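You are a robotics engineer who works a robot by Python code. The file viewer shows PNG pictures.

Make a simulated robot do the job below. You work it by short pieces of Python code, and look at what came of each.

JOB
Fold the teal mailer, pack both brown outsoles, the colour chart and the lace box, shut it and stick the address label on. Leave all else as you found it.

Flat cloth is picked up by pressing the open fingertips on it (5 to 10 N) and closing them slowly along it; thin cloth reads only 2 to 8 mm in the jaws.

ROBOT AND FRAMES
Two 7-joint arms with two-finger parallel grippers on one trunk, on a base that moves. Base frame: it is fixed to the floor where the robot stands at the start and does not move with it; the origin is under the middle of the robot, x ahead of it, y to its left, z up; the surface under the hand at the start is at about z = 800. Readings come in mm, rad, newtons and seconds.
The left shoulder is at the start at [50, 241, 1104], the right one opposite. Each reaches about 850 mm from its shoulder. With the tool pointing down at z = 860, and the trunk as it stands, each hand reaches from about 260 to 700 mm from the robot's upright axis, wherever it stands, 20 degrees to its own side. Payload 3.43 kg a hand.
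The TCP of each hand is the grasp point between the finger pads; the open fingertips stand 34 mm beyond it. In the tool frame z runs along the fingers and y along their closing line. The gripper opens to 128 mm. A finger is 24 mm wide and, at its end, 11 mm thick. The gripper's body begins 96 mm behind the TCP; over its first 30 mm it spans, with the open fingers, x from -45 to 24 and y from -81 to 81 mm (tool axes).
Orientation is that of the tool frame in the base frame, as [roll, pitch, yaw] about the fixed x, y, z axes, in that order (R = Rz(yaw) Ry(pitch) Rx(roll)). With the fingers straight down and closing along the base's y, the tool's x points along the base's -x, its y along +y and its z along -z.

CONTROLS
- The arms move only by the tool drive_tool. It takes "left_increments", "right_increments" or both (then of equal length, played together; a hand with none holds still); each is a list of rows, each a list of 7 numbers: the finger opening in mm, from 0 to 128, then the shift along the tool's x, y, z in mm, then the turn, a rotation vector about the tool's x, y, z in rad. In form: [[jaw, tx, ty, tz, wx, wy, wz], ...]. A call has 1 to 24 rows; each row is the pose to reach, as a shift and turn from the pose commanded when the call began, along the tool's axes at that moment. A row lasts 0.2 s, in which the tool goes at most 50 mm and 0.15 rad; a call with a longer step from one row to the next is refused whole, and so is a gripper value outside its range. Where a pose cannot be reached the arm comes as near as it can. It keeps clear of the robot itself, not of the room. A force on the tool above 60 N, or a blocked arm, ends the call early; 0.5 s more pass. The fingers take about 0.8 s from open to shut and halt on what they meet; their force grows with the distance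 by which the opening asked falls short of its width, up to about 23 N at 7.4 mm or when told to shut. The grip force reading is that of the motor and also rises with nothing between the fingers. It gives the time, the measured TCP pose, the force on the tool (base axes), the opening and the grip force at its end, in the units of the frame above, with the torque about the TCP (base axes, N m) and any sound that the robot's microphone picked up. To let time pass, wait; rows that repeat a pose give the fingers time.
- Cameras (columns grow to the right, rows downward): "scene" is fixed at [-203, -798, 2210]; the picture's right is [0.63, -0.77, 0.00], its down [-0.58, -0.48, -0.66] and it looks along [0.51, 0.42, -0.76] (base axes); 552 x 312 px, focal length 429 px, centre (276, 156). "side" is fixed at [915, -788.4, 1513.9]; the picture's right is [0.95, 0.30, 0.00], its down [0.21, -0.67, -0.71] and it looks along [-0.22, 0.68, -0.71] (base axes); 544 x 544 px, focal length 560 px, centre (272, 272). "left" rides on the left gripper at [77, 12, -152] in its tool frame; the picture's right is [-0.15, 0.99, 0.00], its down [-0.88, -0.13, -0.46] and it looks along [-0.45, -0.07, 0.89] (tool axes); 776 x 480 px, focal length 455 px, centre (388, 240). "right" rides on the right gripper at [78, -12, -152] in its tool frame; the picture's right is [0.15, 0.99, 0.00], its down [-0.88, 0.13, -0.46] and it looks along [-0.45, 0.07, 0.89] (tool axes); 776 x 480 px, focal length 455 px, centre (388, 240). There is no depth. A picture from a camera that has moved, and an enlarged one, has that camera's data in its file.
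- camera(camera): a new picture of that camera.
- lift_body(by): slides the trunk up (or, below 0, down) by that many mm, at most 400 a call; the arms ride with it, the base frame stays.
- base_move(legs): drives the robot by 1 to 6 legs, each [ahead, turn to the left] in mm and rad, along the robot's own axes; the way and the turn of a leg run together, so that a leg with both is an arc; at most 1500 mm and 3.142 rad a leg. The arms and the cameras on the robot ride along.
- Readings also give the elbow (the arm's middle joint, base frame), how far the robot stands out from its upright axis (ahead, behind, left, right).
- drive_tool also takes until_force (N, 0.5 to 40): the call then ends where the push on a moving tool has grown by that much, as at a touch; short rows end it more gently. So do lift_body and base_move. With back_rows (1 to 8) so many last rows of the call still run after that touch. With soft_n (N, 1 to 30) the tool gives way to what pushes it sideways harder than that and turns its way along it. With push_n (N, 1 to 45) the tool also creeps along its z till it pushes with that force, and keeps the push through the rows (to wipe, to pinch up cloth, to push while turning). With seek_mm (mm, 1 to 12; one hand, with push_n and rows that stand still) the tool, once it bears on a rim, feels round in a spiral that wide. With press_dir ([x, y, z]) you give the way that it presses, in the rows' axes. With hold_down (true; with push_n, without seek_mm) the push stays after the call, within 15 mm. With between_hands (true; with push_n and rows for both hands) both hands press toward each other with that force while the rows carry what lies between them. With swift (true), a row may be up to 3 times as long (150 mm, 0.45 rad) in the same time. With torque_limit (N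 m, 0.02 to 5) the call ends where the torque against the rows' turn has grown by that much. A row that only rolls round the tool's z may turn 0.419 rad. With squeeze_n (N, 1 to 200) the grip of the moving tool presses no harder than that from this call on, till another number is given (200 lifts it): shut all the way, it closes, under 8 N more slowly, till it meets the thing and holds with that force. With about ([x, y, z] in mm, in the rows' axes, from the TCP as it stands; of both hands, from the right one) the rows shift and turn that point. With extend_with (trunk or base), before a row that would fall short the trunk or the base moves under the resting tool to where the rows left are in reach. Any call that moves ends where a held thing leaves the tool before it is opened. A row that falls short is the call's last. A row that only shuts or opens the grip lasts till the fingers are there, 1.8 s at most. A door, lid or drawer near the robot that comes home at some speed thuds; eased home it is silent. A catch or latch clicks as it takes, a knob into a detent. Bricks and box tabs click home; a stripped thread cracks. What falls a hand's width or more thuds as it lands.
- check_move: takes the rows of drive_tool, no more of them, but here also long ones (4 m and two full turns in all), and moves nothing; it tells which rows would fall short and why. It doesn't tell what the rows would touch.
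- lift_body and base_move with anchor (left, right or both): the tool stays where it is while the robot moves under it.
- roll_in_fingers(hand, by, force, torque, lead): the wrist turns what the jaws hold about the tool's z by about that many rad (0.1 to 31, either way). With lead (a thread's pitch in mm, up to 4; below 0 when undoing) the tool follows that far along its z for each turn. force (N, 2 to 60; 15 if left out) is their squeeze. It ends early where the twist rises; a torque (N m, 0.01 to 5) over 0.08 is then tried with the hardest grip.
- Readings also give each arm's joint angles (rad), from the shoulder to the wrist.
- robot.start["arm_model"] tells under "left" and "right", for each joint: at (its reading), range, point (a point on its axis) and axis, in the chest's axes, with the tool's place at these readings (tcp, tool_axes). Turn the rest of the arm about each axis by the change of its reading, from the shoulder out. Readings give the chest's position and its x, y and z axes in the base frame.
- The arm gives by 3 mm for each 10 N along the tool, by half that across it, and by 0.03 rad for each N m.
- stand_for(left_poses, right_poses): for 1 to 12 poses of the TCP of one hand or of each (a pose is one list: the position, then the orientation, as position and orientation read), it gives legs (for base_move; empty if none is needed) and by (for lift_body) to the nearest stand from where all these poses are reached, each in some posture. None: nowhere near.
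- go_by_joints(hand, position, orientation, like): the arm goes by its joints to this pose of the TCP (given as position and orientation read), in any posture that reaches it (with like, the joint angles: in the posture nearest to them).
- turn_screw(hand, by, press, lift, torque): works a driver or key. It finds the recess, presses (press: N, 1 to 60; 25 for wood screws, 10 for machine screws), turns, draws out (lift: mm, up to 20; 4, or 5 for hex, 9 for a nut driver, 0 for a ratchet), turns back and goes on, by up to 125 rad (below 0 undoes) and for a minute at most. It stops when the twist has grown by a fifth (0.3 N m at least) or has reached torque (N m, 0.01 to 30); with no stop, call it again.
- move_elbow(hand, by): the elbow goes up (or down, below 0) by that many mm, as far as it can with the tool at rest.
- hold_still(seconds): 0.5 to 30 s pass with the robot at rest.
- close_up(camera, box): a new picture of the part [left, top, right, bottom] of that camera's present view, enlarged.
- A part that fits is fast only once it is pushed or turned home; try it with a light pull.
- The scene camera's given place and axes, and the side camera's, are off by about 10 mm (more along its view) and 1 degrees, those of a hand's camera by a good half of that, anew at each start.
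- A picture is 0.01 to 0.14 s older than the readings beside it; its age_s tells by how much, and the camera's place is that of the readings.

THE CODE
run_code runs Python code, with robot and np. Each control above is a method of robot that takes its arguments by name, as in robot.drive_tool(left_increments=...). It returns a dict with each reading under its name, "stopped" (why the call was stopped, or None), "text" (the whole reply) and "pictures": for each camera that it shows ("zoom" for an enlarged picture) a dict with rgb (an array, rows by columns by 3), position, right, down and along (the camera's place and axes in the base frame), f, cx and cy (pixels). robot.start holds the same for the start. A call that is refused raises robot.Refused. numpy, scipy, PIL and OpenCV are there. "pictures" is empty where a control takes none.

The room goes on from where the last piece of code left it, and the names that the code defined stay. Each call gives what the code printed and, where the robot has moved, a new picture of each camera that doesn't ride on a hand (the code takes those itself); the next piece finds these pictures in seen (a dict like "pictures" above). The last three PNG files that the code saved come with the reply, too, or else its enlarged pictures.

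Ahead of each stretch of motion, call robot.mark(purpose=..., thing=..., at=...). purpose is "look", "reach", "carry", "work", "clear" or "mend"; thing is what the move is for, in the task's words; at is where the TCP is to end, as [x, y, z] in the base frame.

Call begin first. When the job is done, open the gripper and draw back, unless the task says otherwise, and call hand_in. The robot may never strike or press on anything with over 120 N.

Request:
begin()

```text
The code runs in /workdir/runs/start0.
clock: 0.0
left_position: [498.1, 178.8, 1014.3]
left_orientation: [-3.139, 0.0, -3.142]
left_ft_force: [0.2, 0.7, -0.7]
left_ft_torque: [0.0, 0.01, 0.04]
left_finger_gap: 128.0
left_finger_force: 0.1
left_joint angles: [1.796, 0.6, -1.435, 1.499, -1.398, 1.843, -2.206]
left_elbow: [312.0, 397.0, 1166.0]
right_position: [384.8, -213.9, 1040.9]
right_orientation: [3.142, 0.001, -3.14]
right_ft_force: [0.2, -0.7, -0.3]
right_ft_torque: [0.03, 0.01, 0.02]
right_finger_gap: 128.2
right_finger_force: 0.0
right_joint angles: [1.723, 0.827, -1.162, 1.936, -1.265, 2.011, -1.944]
right_elbow: [272.1, -457.6, 1144.5]
trunk travel left (down, up): [-275.0, 126.0]
robot x, y, heading: [0.3, 0.3, 0.003]
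stands out: [544.0, 280.0, 466.0, 526.0]
chest position: [-0.5, -0.2, 1103.9]
chest axes: [[1.0, 0.0, 0.0], [0.0, 1.0, 0.0], [0.0, 0.0, 1.0]]
at 0 s; pictures: scene, side
```

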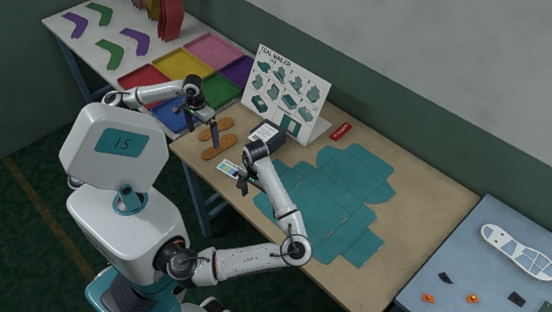

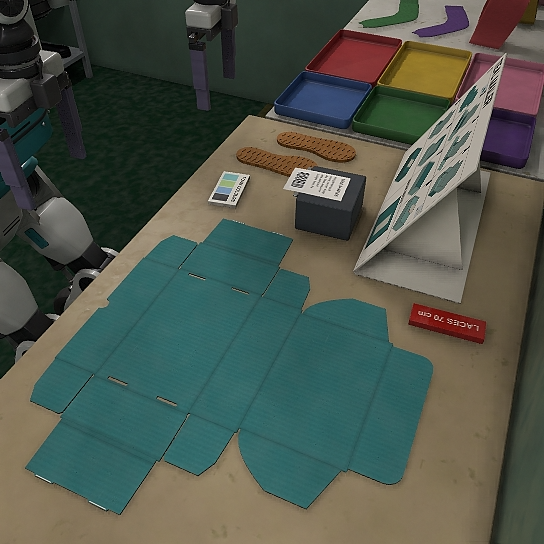

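```python
print(robot.start.keys())
print(robot.start['arm_model'])
from PIL import Image
import os
print(os.getcwd())
r=robot.close_up(camera='scene',box=[235,35,345,150])
print(r.keys()); print(r['text'])
z=r['pictures']['zoom']; print(z['rgb'].shape,{k:v for k,v in z.items() if k!='rgb'})
Image.fromarray(z['rgb']).save('a.png')
for c in ['left','right']:
    r=robot.camera(camera=c); p=r['pictures'][c]; Image.fromarray(p['rgb']).save(c+'.png'); print({k:v for k,v in p.items() if k!='rgb'})
```

```text
dict_keys(['stopped', 'text', 'clock', 'left_position', 'left_orientation', 'left_ft_force', 'left_ft_torque', 'left_finger_gap', 'left_finger_force', 'left_joint angles', 'left_elbow', 'right_position', 'right_orientation', 'right_ft_force', 'right_ft_torque', 'right_finger_gap', 'right_finger_force', 'right_joint angles', 'right_elbow', 'trunk travel left (down, up)', 'robot x, y, heading', 'stands out', 'chest position', 'chest axes', 'pictures', 'arm_model'])
{'left': {'at': [1.79664, 0.60074, -1.43536, 1.49837, -1.39766, 1.84359, -2.20662], 'range': [[-1.15192, 2.96706], [-0.40143, 2.56563], [-2.56563, 2.56563], [0.03491, 2.51327], [-2.86234, 2.86234], [-2.00713, 2.00713], [-3.00197, 3.00197]], 'point': [[50.0, 176.7, 0.0], [50.0, 241.1, 0.0], [124.8, 293.7, 17.2], [309.6, 400.0, 62.4], [379.8, 338.1, 91.6], [496.6, 180.2, 146.6], [496.6, 180.2, 91.6]], 'axis': [[0.0, -1.0, 0.0], [-0.2239, 0.0, 0.9746], [-0.804, -0.5652, -0.1847], [0.2962, -0.1113, -0.9486], [-0.5724, 0.7744, -0.2696], [0.8042, 0.5944, -0.0003], [0.0002, 0.0003, 1.0]], 'slides': [False, False, False, False, False, False, False], 'tcp': [496.5, 180.1, -89.4], 'tool_axes': [[-1.0, -0.0006, 0.0002], [-0.0006, 1.0, -0.0003], [-0.0002, -0.0003, -1.0]]}, 'right': {'at': [1.72299, 0.82729, -1.16309, 1.93505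, -1.26501, 2.00992, -1.94342], 'range': [[-1.15192, 2.96706], [-0.40143, 2.56563], [-2.56563, 2.56563], [0.03491, 2.51327], [-2.86234, 2.86234], [-2.00713, 2.00713], [-3.00197, 3.00197]], 'point': [[50.0, -176.8, 0.0], [50.0, -241.2, 0.0], [112.2, -309.6, 9.5], [269.5, -456.9, 41.7], [318.0, -385.3, 88.0], [385.3, -213.4, 174.8], [385.2, -213.4, 119.8]], 'axis': [[0.0, -1.0, 0.0], [0.1517, 0.0, -0.9884], [0.669, -0.7361, 0.1026], [-0.4277, -0.2684, 0.8632], [0.3296, 0.8429, 0.4254], [-0.9314, 0.3641, 0.0003], [-0.0002, 0.0003, -1.0]], 'slides': [False, False, False, False, False, False, False], 'tcp': [385.2, -213.3, -61.2], 'tool_axes': [[-1.0, 0.0, 0.0002], [0.0, 1.0, 0.0003], [-0.0002, 0.0003, -1.0]]}}
/workdir/runs/start0
dict_keys(['stopped', 'text', '2.71 times; it has an f, cx and cy of its own', 'pictures'])
2.71 times; it has an f, cx and cy of its own
(312, 552, 3) {'position': array([-203., -798., 2210.]), 'right': array([ 0.6336, -0.7736,  0.    ]), 'down': array([-0.5841, -0.4784, -0.6557]), 'along': array([ 0.5073,  0.4155, -0.755 ]), 'f': 1162.8, 'cx': 238.0, 'cy': 328.3, 'age_s': 0.055}
{'position': array([ 418.1,  191.5, 1166.2]), 'right': array([ 0.1472,  0.9891, -0.002 ]), 'down': array([ 0.8802, -0.13  ,  0.4564]), 'along': array([ 0.4512, -0.069 , -0.8898]), 'f': 454.6, 'cx': 388.0, 'cy': 240.0, 'age_s': 0.033}
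{'position': array([ 307.2, -225.1, 1194.6]), 'right': array([-1.455e-01,  9.893e-01,  6.000e-04]), 'down': array([0.881 , 0.1294, 0.455 ]), 'along': array([ 0.4501,  0.0667, -0.8905]), 'f': 454.6, 'cx': 388.0, 'cy': 240.0, 'age_s': 0.024}
at 0 s; pictures: a.png, left.png, right.png
```

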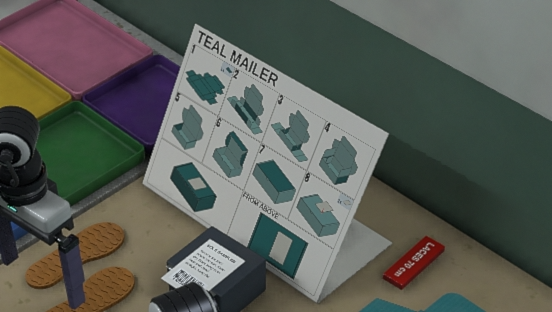

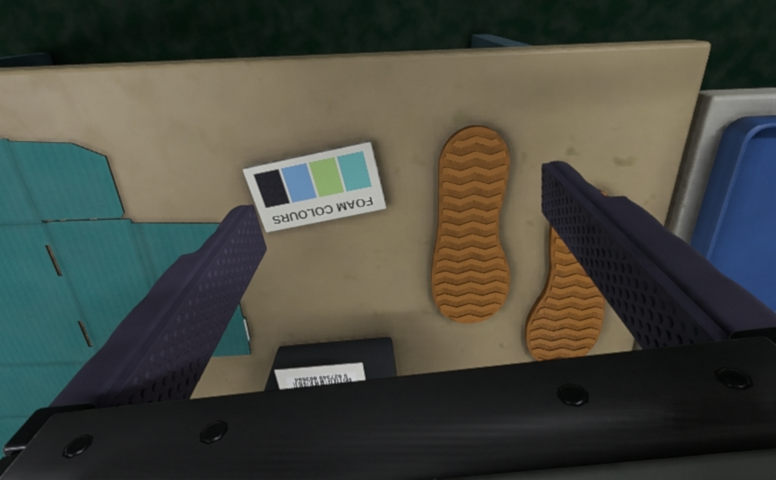

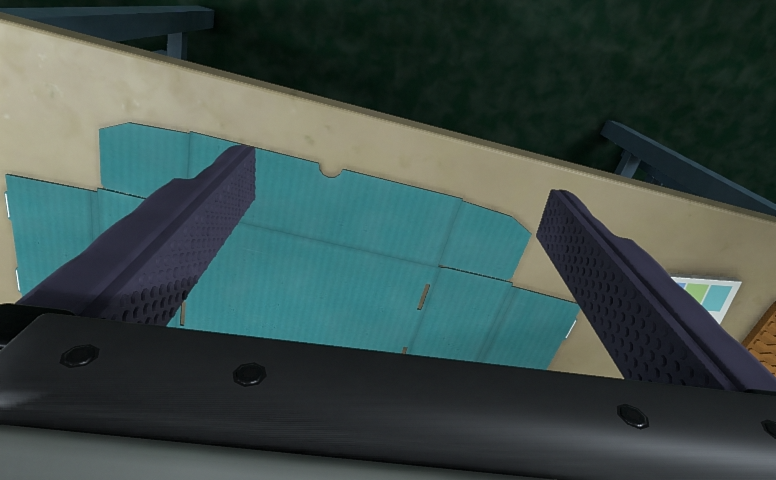

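```python
def zoom(cam,box,name=None,scale=2):
    r=robot.close_up(camera=cam,box=box)
    z=r['pictures']['zoom']
    im=Image.fromarray(z['rgb'])
    if scale!=1: im=im.resize((int(im.width*scale),int(im.height*scale)),Image.LANCZOS)
    if name: im.save(name)
    return z
z=zoom('scene',[243,42,335,94],'a.png',2.5)
z=zoom('scene',[243,62,335,114],'b.png',2.5)
z=zoom('scene',[235,93,327,145],'c.png',2.5)
```

```text
at 0 s; pictures: a.png, b.png, c.png
```

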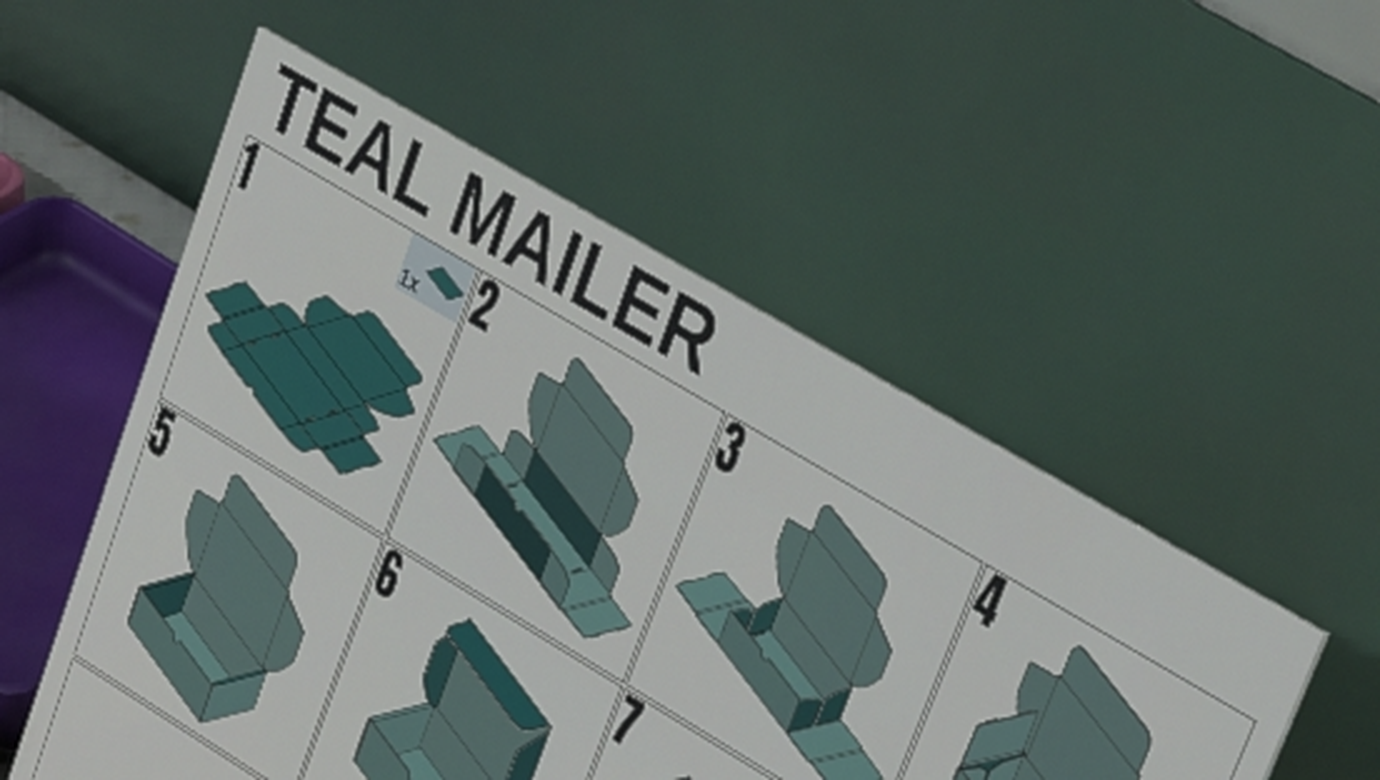

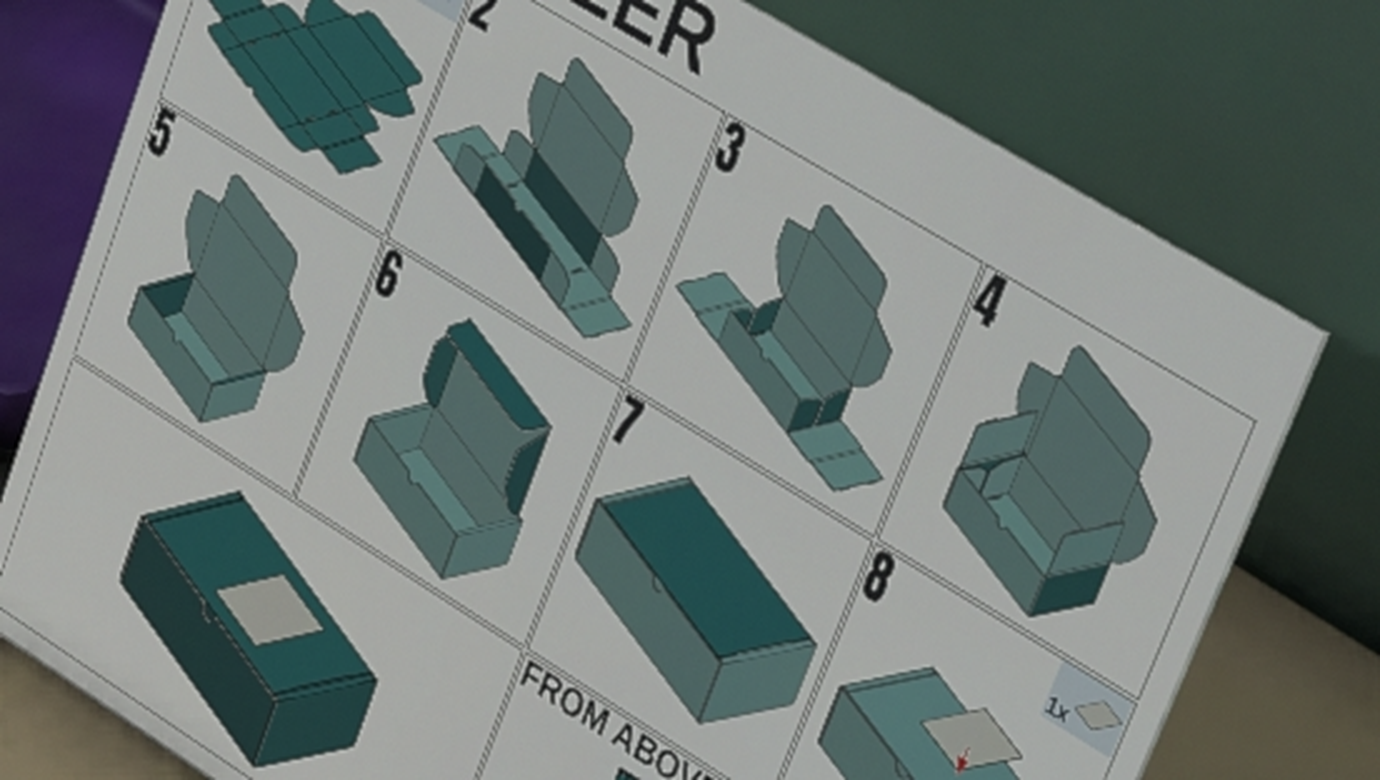

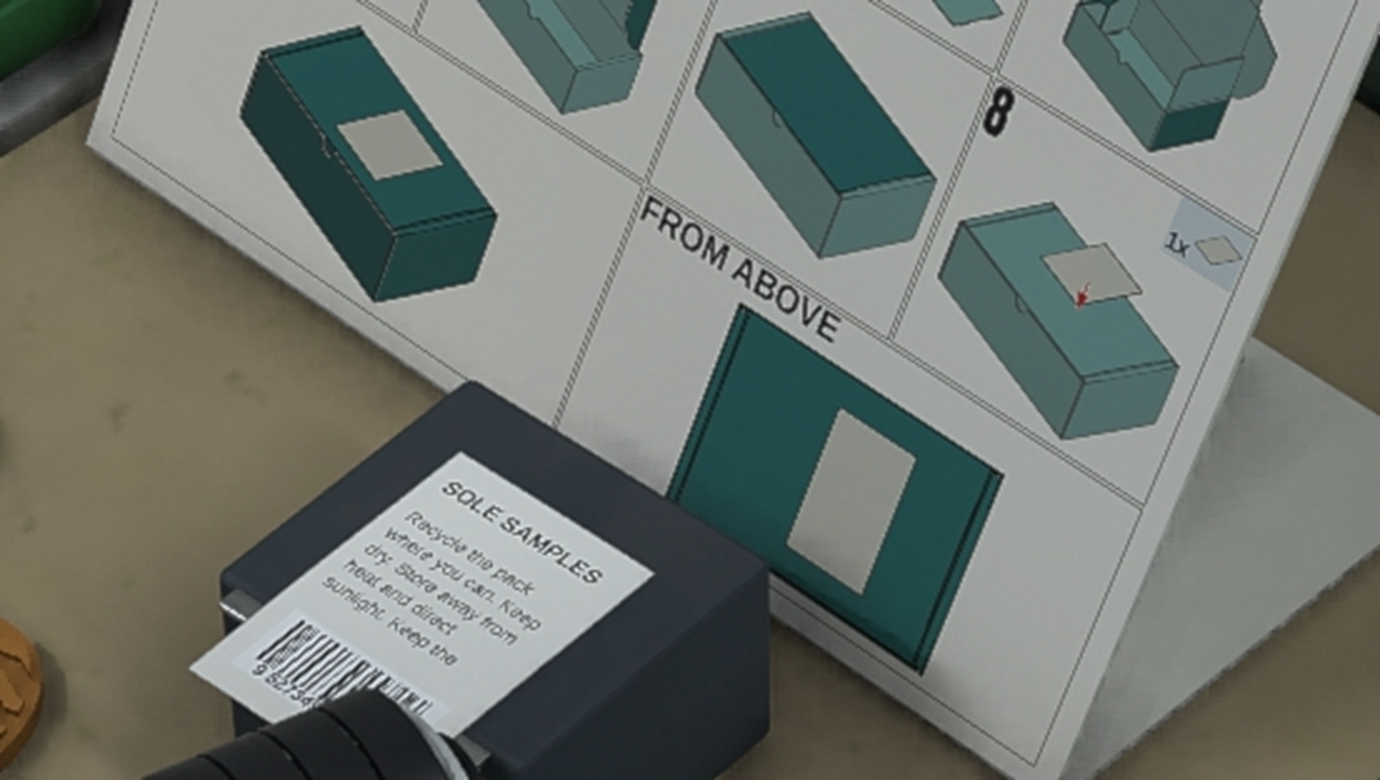

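```python
Z={}
Z['s1']=zoom('side',[10,290,260,540],'a.png',2)
Z['s2']=zoom('side',[90,200,340,450],'b.png',2)
Z['s3']=zoom('side',[220,280,470,530],'c.png',2)
for k,z in Z.items(): print(k,{k:v for k,v in z.items() if k!='rgb'})
```

```text
s1 {'position': array([ 915. , -788.4, 1513.9]), 'right': array([0.9528, 0.3036, 0.    ]), 'down': array([ 0.2142, -0.6724, -0.7086]), 'along': array([-0.2151,  0.6751, -0.7057]), 'f': 1218.5, 'cx': 570.1, 'cy': -39.2, 'age_s': 0.099}
s2 {'position': array([ 915. , -788.4, 1513.9]), 'right': array([0.9528, 0.3036, 0.    ]), 'down': array([ 0.2142, -0.6724, -0.7086]), 'along': array([-0.2151,  0.6751, -0.7057]), 'f': 1218.5, 'cx': 396.0, 'cy': 156.7, 'age_s': 0.099}
s3 {'position': array([ 915. , -788.4, 1513.9]), 'right': array([0.9528, 0.3036, 0.    ]), 'down': array([ 0.2142, -0.6724, -0.7086]), 'along': array([-0.2151,  0.6751, -0.7057]), 'f': 1218.5, 'cx': 113.2, 'cy': -17.4, 'age_s': 0.099}
at 0 s; pictures: a.png, b.png, c.png
```

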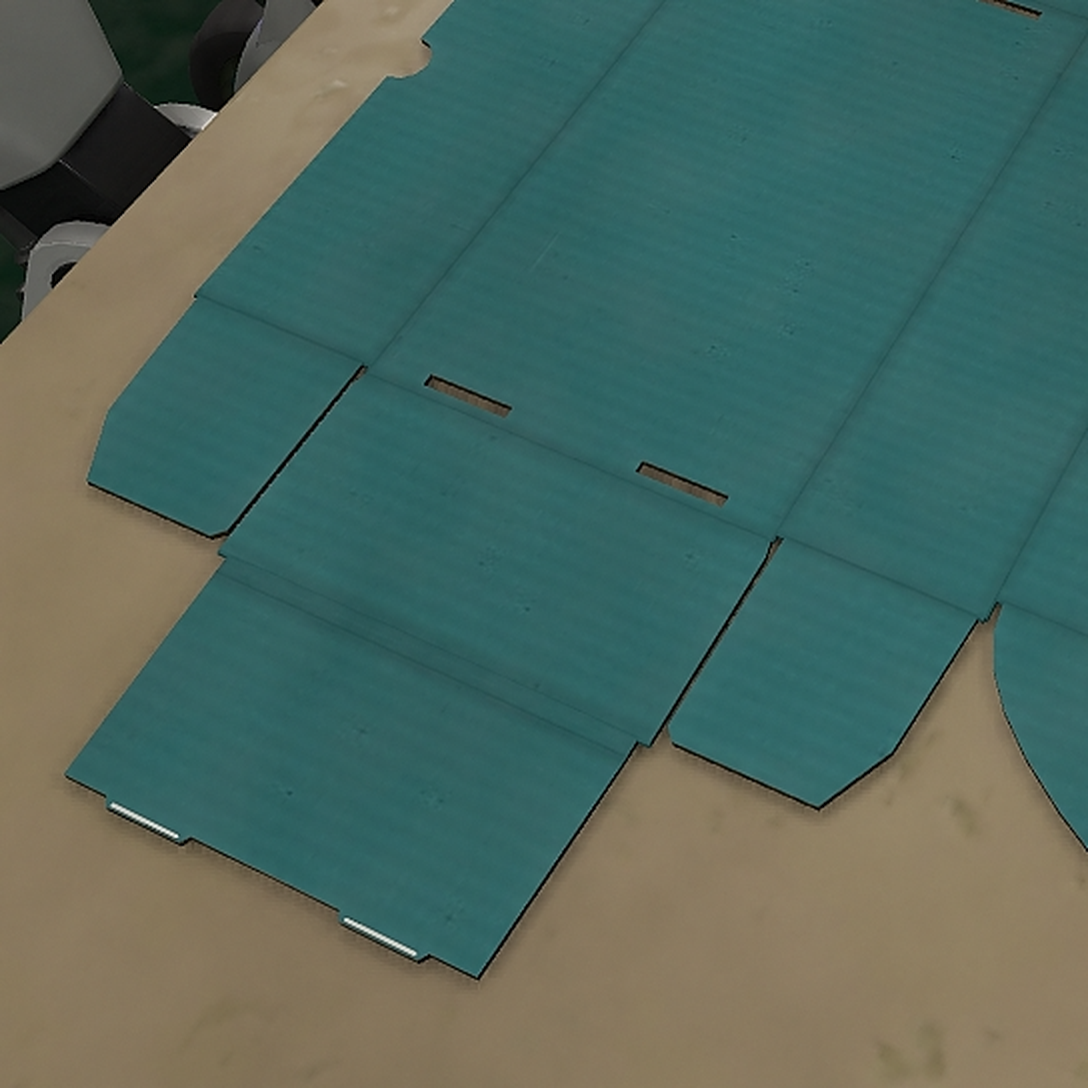

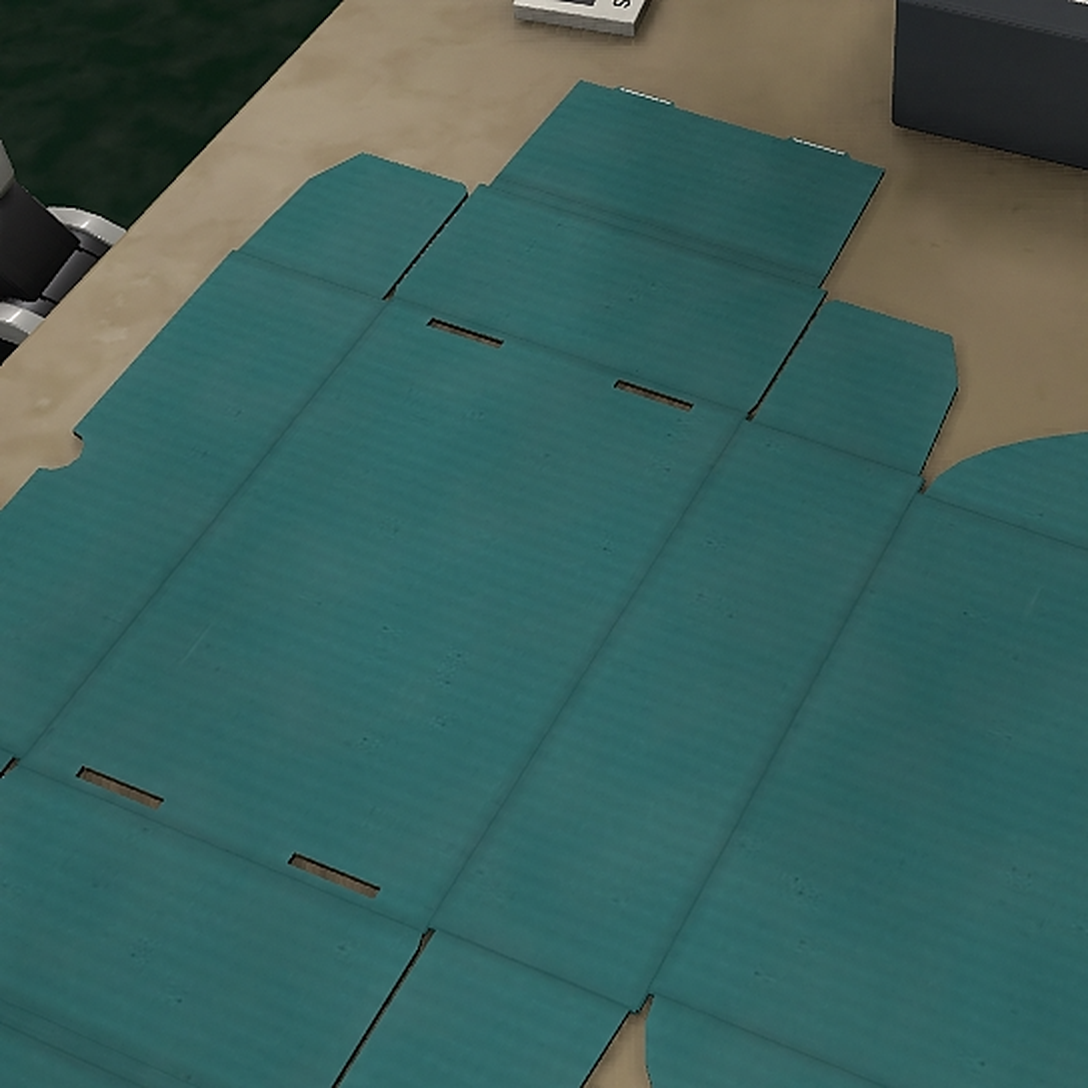

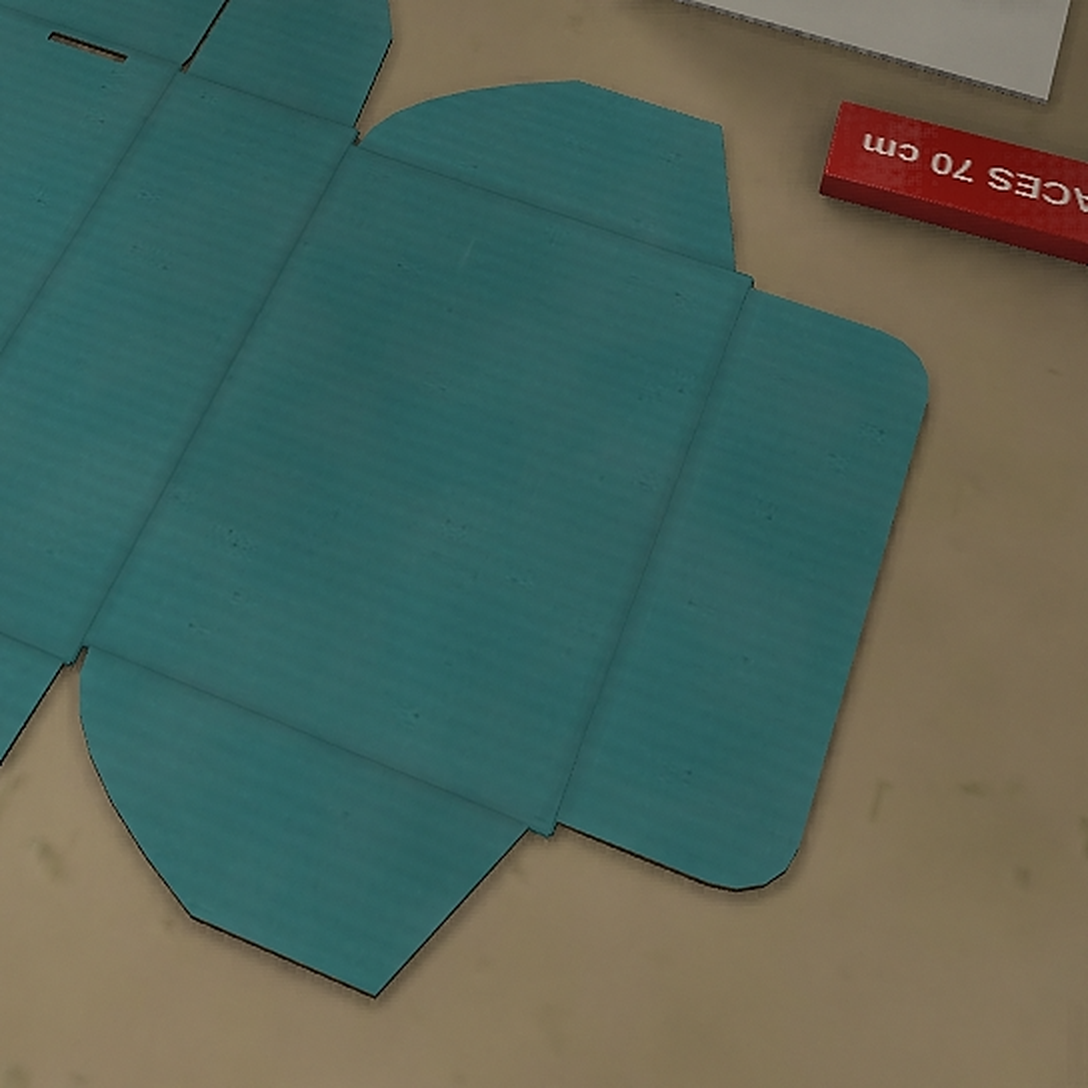

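```python
import cv2
np.set_printoptions(precision=1,suppress=True,linewidth=160)
def ray(p,u,v):
    d=np.array(p['along'])+np.array(p['right'])*(u-p['cx'])/p['f']+np.array(p['down'])*(v-p['cy'])/p['f']
    return np.array(p['position'],float),d
def onz(p,u,v,z=800):
    o,d=ray(p,u,v); return o+d*(z-o[2])/d[2]
def proj(p,X):
    X=np.asarray(X,float)-p['position']
    zc=X@p['along']
    return np.stack([p['cx']+p['f']*(X@p['right'])/zc,p['cy']+p['f']*(X@p['down'])/zc],-1)
def rect(p,x0,x1,y0,y1,z=800,s=1.5):
    # top view: up = +x, left = +y
    xs=np.arange(x1,x0,-1/s); ys=np.arange(y1,y0,-1/s)
    X,Y=np.meshgrid(xs,ys,indexing='ij')
    P=np.stack([X,Y,np.full_like(X,z)],-1)
    uv=proj(p,P).astype(np.float32)
    im=cv2.remap(p['rgb'],uv[...,0]-.5,uv[...,1]-.5,cv2.INTER_CUBIC)
    for x in range(int(np.ceil(x0/50)*50),int(x1),50):
        r=int((x1-x)*s); cv2.line(im,(0,r),(im.shape[1],r),(255,255,0),1) if x%100==0 else None; cv2.putText(im,str(x),(2,r-2),0,.4,(255,255,255),1)
    for y in range(int(np.ceil(y0/50)*50),int(y1),50):
        c=int((y1-y)*s); cv2.line(im,(c,0),(c,im.shape[0]),(255,255,0),1) if y%100==0 else None; cv2.putText(im,str(y),(c+2,12),0,.4,(255,255,255),1)
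    return im
P0={c:robot.camera(camera=c)['pictures'][c] for c in ['side','scene','left','right']}
Image.fromarray(rect(P0['side'],250,1000,-600,450,s=1.3)).save('a.png')
Image.fromarray(rect(P0['right'],250,600,-600,200,s=1.6)).save('b.png')
Image.fromarray(rect(P0['left'],250,700,-200,500,s=1.8)).save('c.png')
```

```text
at 0 s; pictures: a.png, b.png, c.png
```

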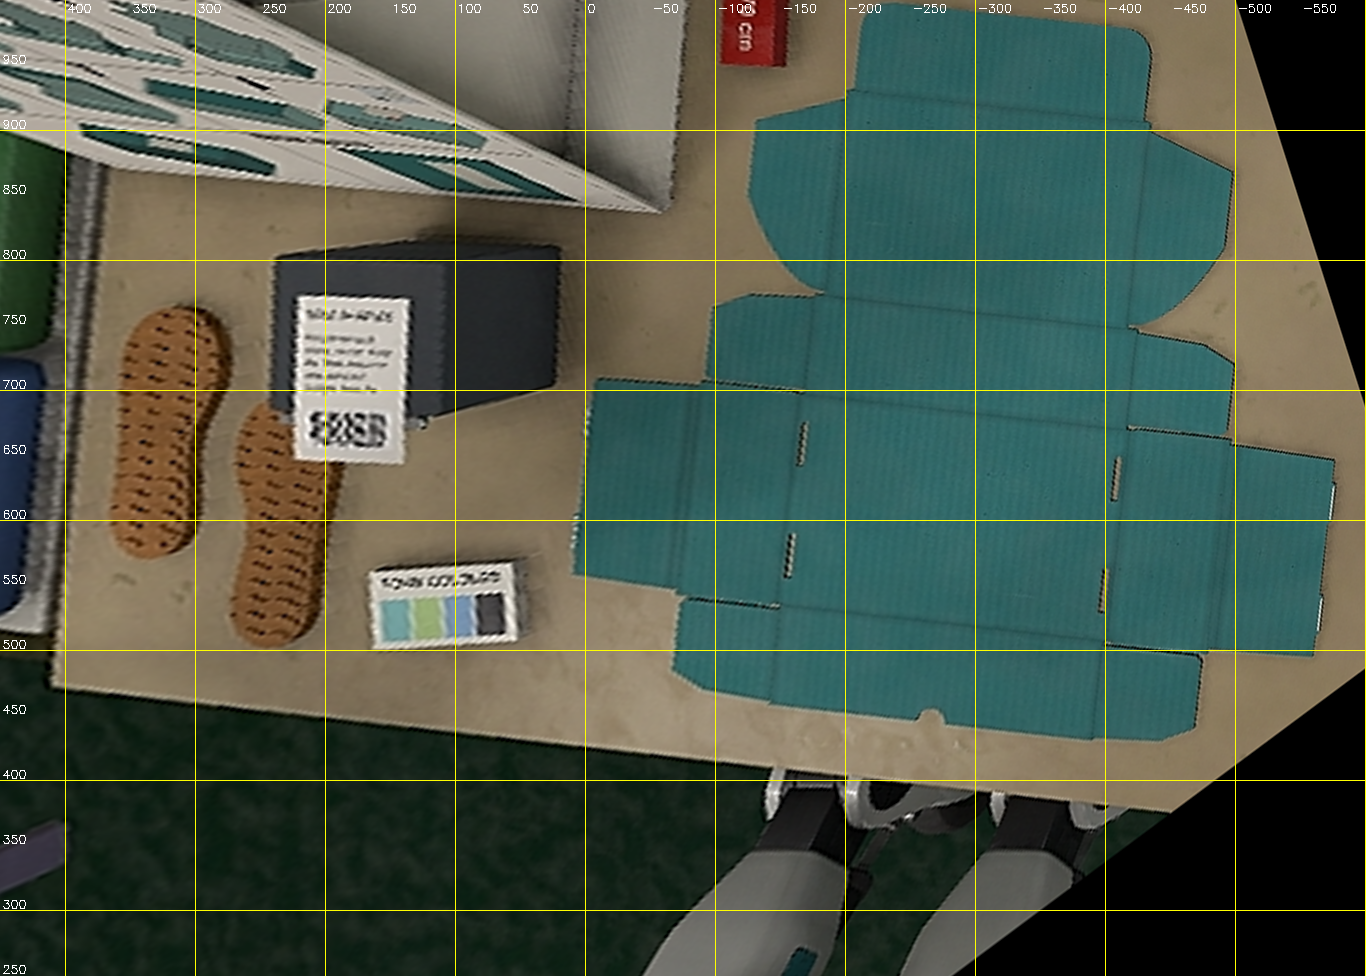

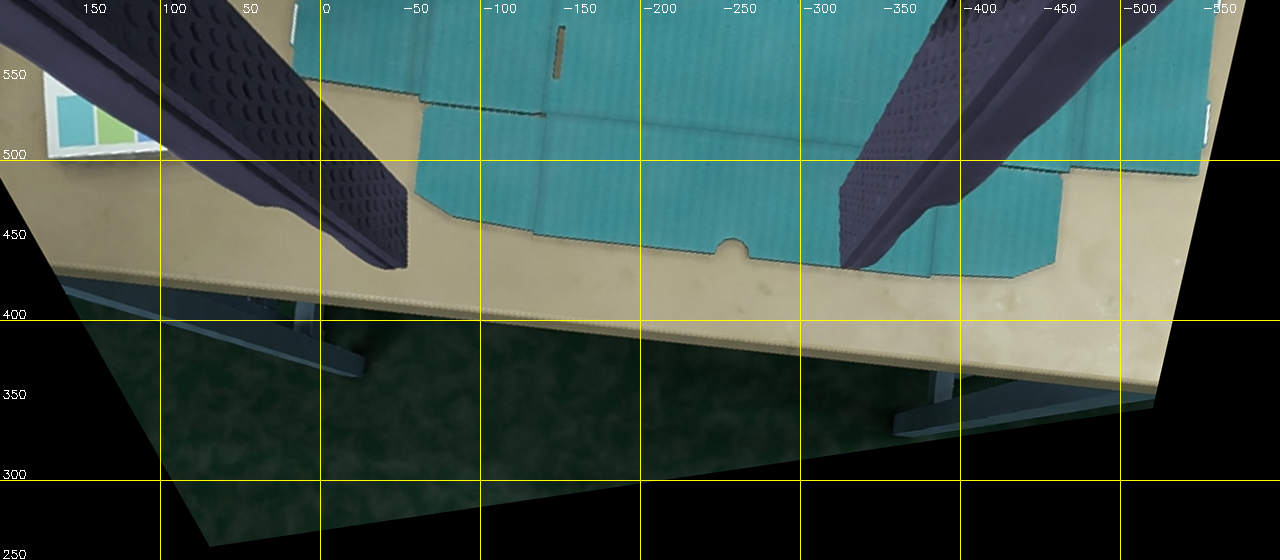

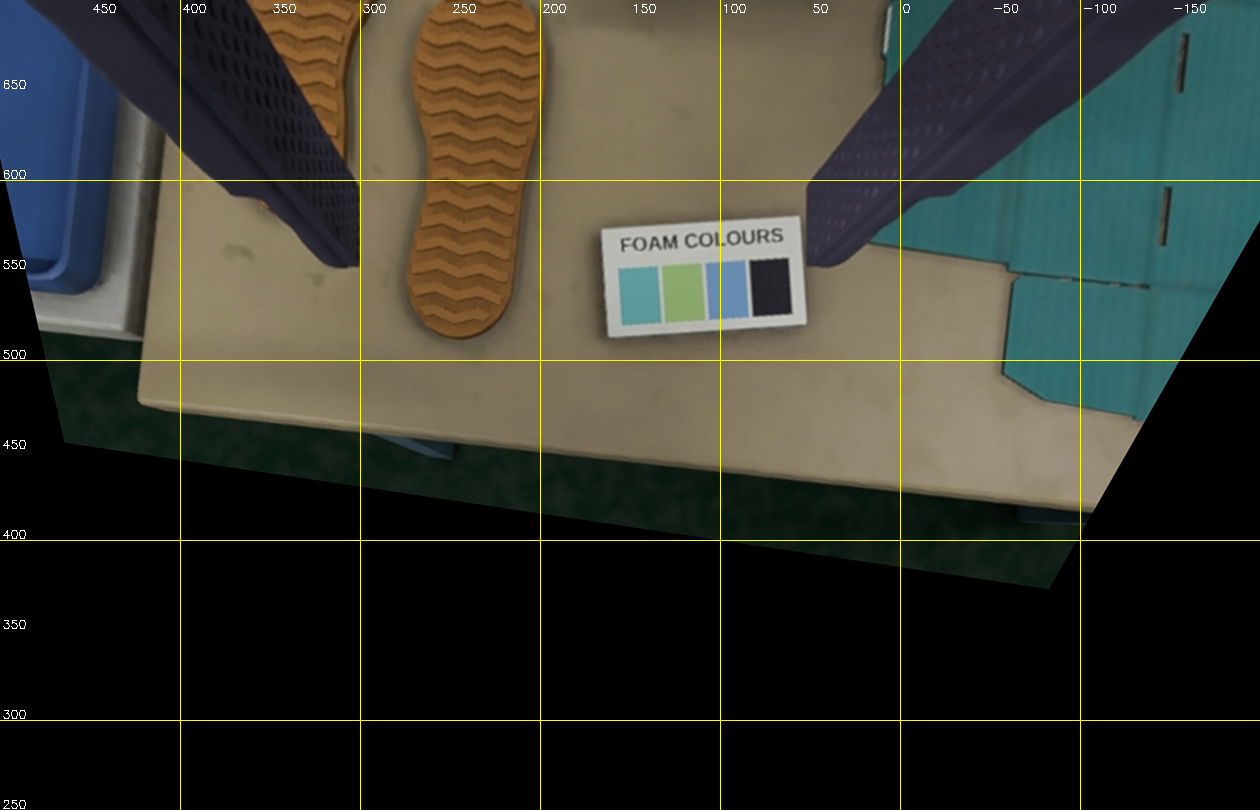

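```python
pts={
's1':dict(FR=(368,368),BR=(778,540),FwR=(196,296),eFR1=(108,411),eFR2=(88,483),eFR3=(213,538),eFR4=(228,532),eFR5=(361,367),
 oR1=(219,553),oR2=(651,746),iR0=(224,560),iR1=(66,776),iR2=(479,977),iR3=(637,744),sp1=(213,575),sp2=(626,757),
 t1=(106,796),t1b=(106,806),t2=(190,838),t2b=(181,843),t3=(340,910),t4=(428,955),
 sl1=(425,385),sl2=(430,375),sl3=(512,408),sl4=(507,417),sl5=(636,471),sl6=(641,462),sl7=(728,496),sl8=(723,506),
 eBR0=(782,539),eBR1=(669,732),eBR2=(672,744),eBR3=(819,808),eBR4=(893,753),eBR5=(978,620),HR=(988,621),HR2=(1000,603),n1=(387,77),n2=(422,42)),
's2':dict(FL=(394,297),BL=(748,418),FwL=(233,251),eFL1=(308,179),eFL2=(363,153),eFL3=(464,183),oL1=(480,184),oL2=(827,291),iL1=(581,80),iL2=(884,170),HL=(923,482),HL2=(924,493),eBL3=(952,335),eBL4=(958,388),FR2=(20,761),BR2=(428,930),sL1=(427,325),sL2=(504,341),sL3=(614,388),sL4=(693,405)),
's3':dict(lL0=(358,145),lL1=(576,80),lL2=(722,125),lL3=(735,271),lLc=(752,277),tL0=(753,289),tL1=(895,337),tL2=(929,390),tR2=(797,856),tR1=(730,889),tR0=(557,823),lRc=(550,836),lR3=(528,829),lR2=(375,996),lR1=(191,916),lR0=(87,647),lRa=(80,715),lRb=(110,800))}
W={}
for k,d in pts.items():
    for n,(u,v) in d.items(): W[n]=onz(Z[k],u/2,v/2,802)
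c=(W['FR']+W['BR']+W['FL']+W['BL'])/4
ey=(W['FL']+W['BL']-W['FR']-W['BR']); ey/=np.linalg.norm(ey); ex=np.array([ey[1],-ey[0],0])
print(c,np.degrees(np.arctan2(ex[1],ex[0])))
for n,p in W.items(): print(n,p[:2],np.array([(p-c)@ex,(p-c)@ey]))
```

```text
[ 604.  -284.1  802. ] -6.413910490756585
FR [ 507.9 -400.1] [ -82.6 -126. ]
BR [ 671.9 -419.1] [  82.6 -126.6]
FwR [ 433.1 -391.5] [-157.8 -125.8]
eFR1 [ 431.7 -443. ] [-153.5 -177.1]
eFR2 [ 442.2 -469.6] [-140.1 -202.4]
eFR3 [ 493.9 -475. ] [ -88.1 -202. ]
eFR4 [ 497.4 -471.6] [ -85.  -198.2]
eFR5 [ 505.4 -400.5] [ -85.  -126.6]
oR1 [ 498.9 -479.3] [ -82.6 -205.7]
oR2 [ 663.6 -497.2] [  83.  -205.1]
iR0 [ 501.9 -481. ] [ -79.5 -207.1]
iR1 [ 497.2 -560.4] [ -75.3 -286.5]
iR2 [ 647.2 -576.4] [  75.6 -285.6]
iR3 [ 659.2 -497.9] [  78.7 -206.3]
sp1 [ 501.6 -486.9] [ -79.2 -213. ]
sp2 [ 657.8 -502.8] [  77.9 -211.3]
t1 [ 512.6 -562.2] [ -59.8 -286.6]
t1b [ 514.5 -564.9] [ -57.6 -289.1]
t2 [ 544.4 -565.9] [ -27.7 -286.7]
t2b [ 542.7 -568. ] [ -29.2 -289. ]
t3 [ 598.8 -571.4] [  26.9 -286.1]
t4 [ 630.1 -575.3] [  58.4 -286.4]
sl1 [ 530.4 -400.3] [ -60.1 -123.7]
sl2 [ 530.  -396.1] [ -61.  -119.6]
sl3 [ 563.8 -399.6] [ -27.1 -119.3]
sl4 [ 563.9 -403.4] [ -26.6 -123.1]
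sl5 [ 615.6 -409.4] [  25.5 -123.3]
sl6 [ 615.7 -405.7] [  25.2 -119.6]
sl7 [ 649.3 -408.9] [  58.9 -118.9]
sl8 [ 649.3 -412.9] [  59.3 -122.9]
eBR0 [ 673.  -418.4] [  83.6 -125.7]
eBR1 [ 666.9 -491.3] [  85.6 -198.9]
eBR2 [ 669.5 -494.7] [  88.6 -201.9]
eBR3 [ 720.8 -499.8] [ 140.2 -201.3]
eBR4 [ 735.7 -476.6] [ 152.3 -176.6]
eBR5 [ 744.9 -426.3] [ 155.9 -125.6]
HR [ 748.1 -425.7] [ 159.  -124.6]
HR2 [ 749.6 -418.5] [ 159.7 -117.3]
n1 [ 444.8 -278. ] [-158.9  -11.7]
n2 [ 448.6 -257.5] [-157.5    9.1]
FL [ 537.  -148.5] [-81.7 127.3]
BL [ 699.2 -168.7] [ 81.7 125.3]
FwL [ 460.3 -143.7] [-158.5  123.5]
eFL1 [470.6 -92.2] [-154.   175.8]
eFL2 [486.3 -69.1] [-141.1  200.5]
eFL3 [536.8 -73.9] [-90.3 201.4]
oL1 [543.7 -72.4] [-83.6 203.7]
oL2 [707.9 -90.3] [ 81.6 204.2]
iL1 [560.    7.6] [-76.4 285. ]
iL2 [709.4  -9.9] [ 74.1 284.3]
HL [ 774.4 -180.1] [157.7 122.4]
HL2 [ 776.3 -185.4] [160.1 117.3]
eBL3 [764.4 -99.4] [138.7 201.5]
eBL4 [ 774.4 -127.6] [151.8 174.6]
FR2 [ 508.2 -400.5] [ -82.2 -126.4]
BR2 [ 671.1 -418.7] [  81.7 -126.2]
sL1 [ 556.8 -159.5] [-60.9 118.6]
sL2 [ 590.6 -158.4] [-27.4 123.4]
sL3 [ 642.8 -169.5] [ 25.7 118.2]
sL4 [ 676.1 -168.7] [ 58.7 122.7]
lL0 [ 776.1 -185.5] [160.  117.2]
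lL1 [ 849.2 -126.7] [226.  183.8]
lL2 [ 908.1 -132.7] [285.3 184.4]
lL3 [ 924.5 -202.4] [309.4 117. ]
lLc [ 930.9 -203.3] [315.8 116.8]
tL0 [ 932.1 -208.7] [317.6 111.6]
tL1 [ 984.1 -214.7] [369.9 111.4]
tL2 [ 998.2 -234.3] [386.2  93.5]
tR2 [ 978.7 -419.1] [387.4 -92.3]
tR1 [ 961.  -435.5] [ 371.7 -110.6]
tR0 [ 907.2 -430.9] [ 317.7 -112. ]
lRc [ 906.1 -435.6] [ 317.1 -116.9]
lR3 [ 899.2 -435.5] [ 310.2 -117.5]
lR2 [ 868.  -498.7] [ 286.3 -183.7]
lR1 [ 809.6 -492.4] [ 227.6 -184. ]
lR0 [ 749.9 -418.6] [ 160.  -117.3]
lRa [ 755.9 -441.6] [ 168.5 -139.5]
lRb [ 774.5 -465.4] [ 189.6 -161.2]
at 0 s; pictures: none, as the robot has not moved
```

```python
Z['s4']=zoom('side',[195,110,385,260],'a.png',2)
Z['s5']=zoom('side',[380,250,520,390],'b.png',1.5)
Z['c1']=zoom('scene',[130,80,480,312],'c.png',2.5)
```

```text
at 0 s; pictures: a.png, b.png, c.png
```

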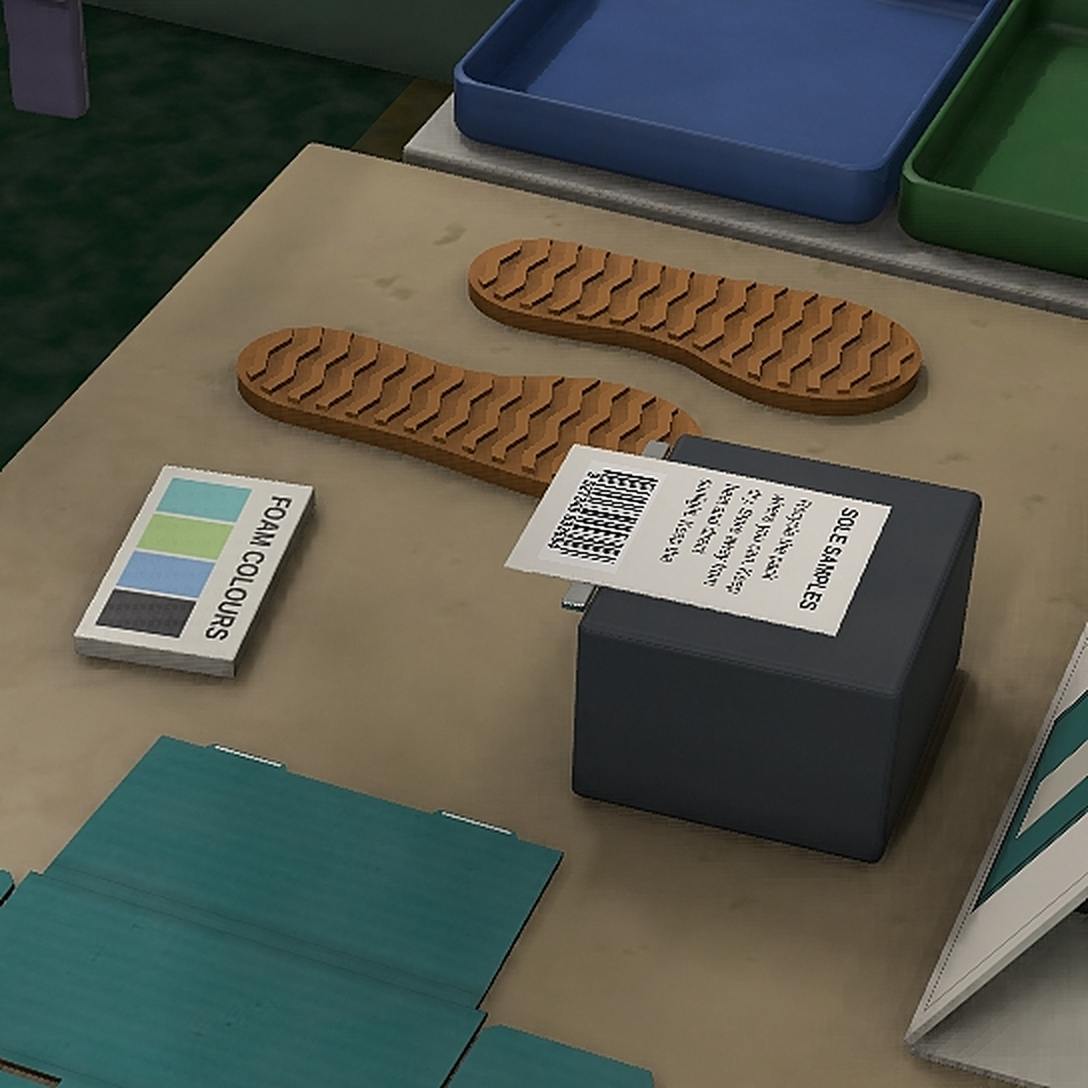

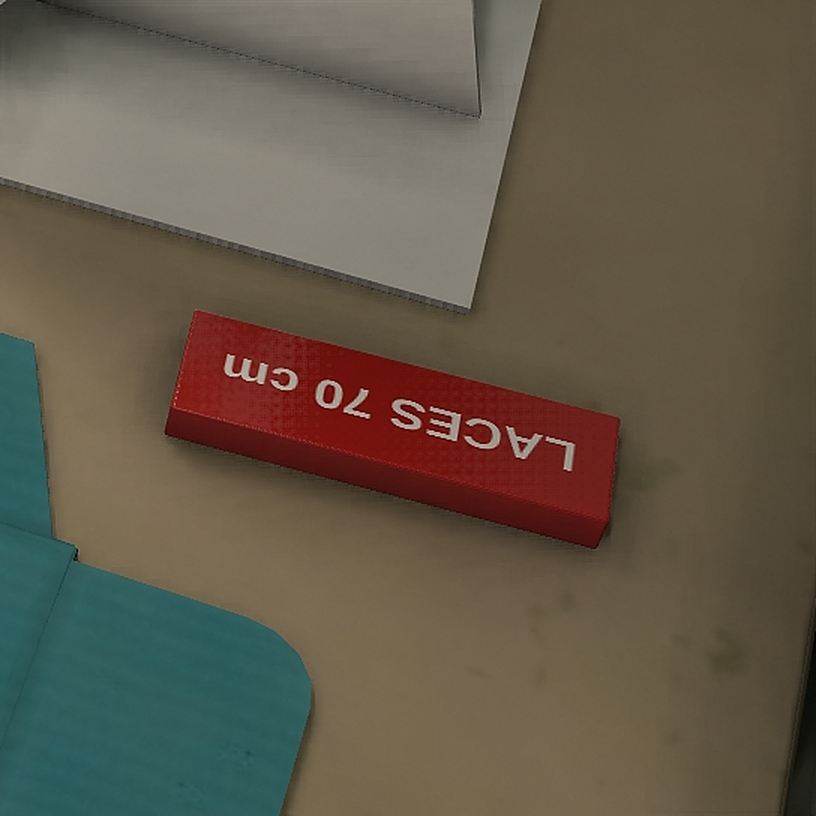

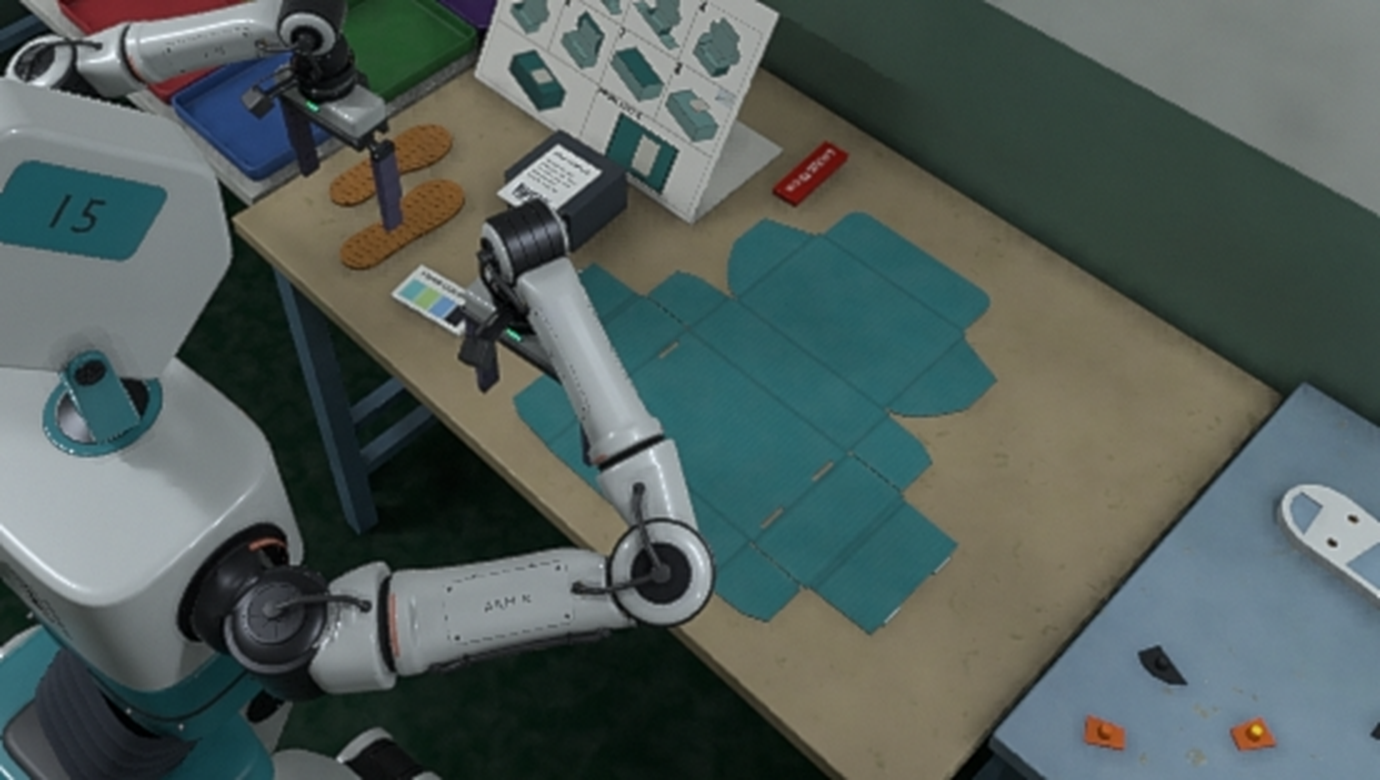

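```python
Z['f1']=zoom('side',[170,25,260,115],'a.png',1.8)
Z['f2']=zoom('side',[0,90,125,215],'b.png',1.8)
Z['e1']=zoom('side',[20,430,110,520],'c.png',1.8)
```

```text
at 0 s; pictures: a.png, b.png, c.png
```

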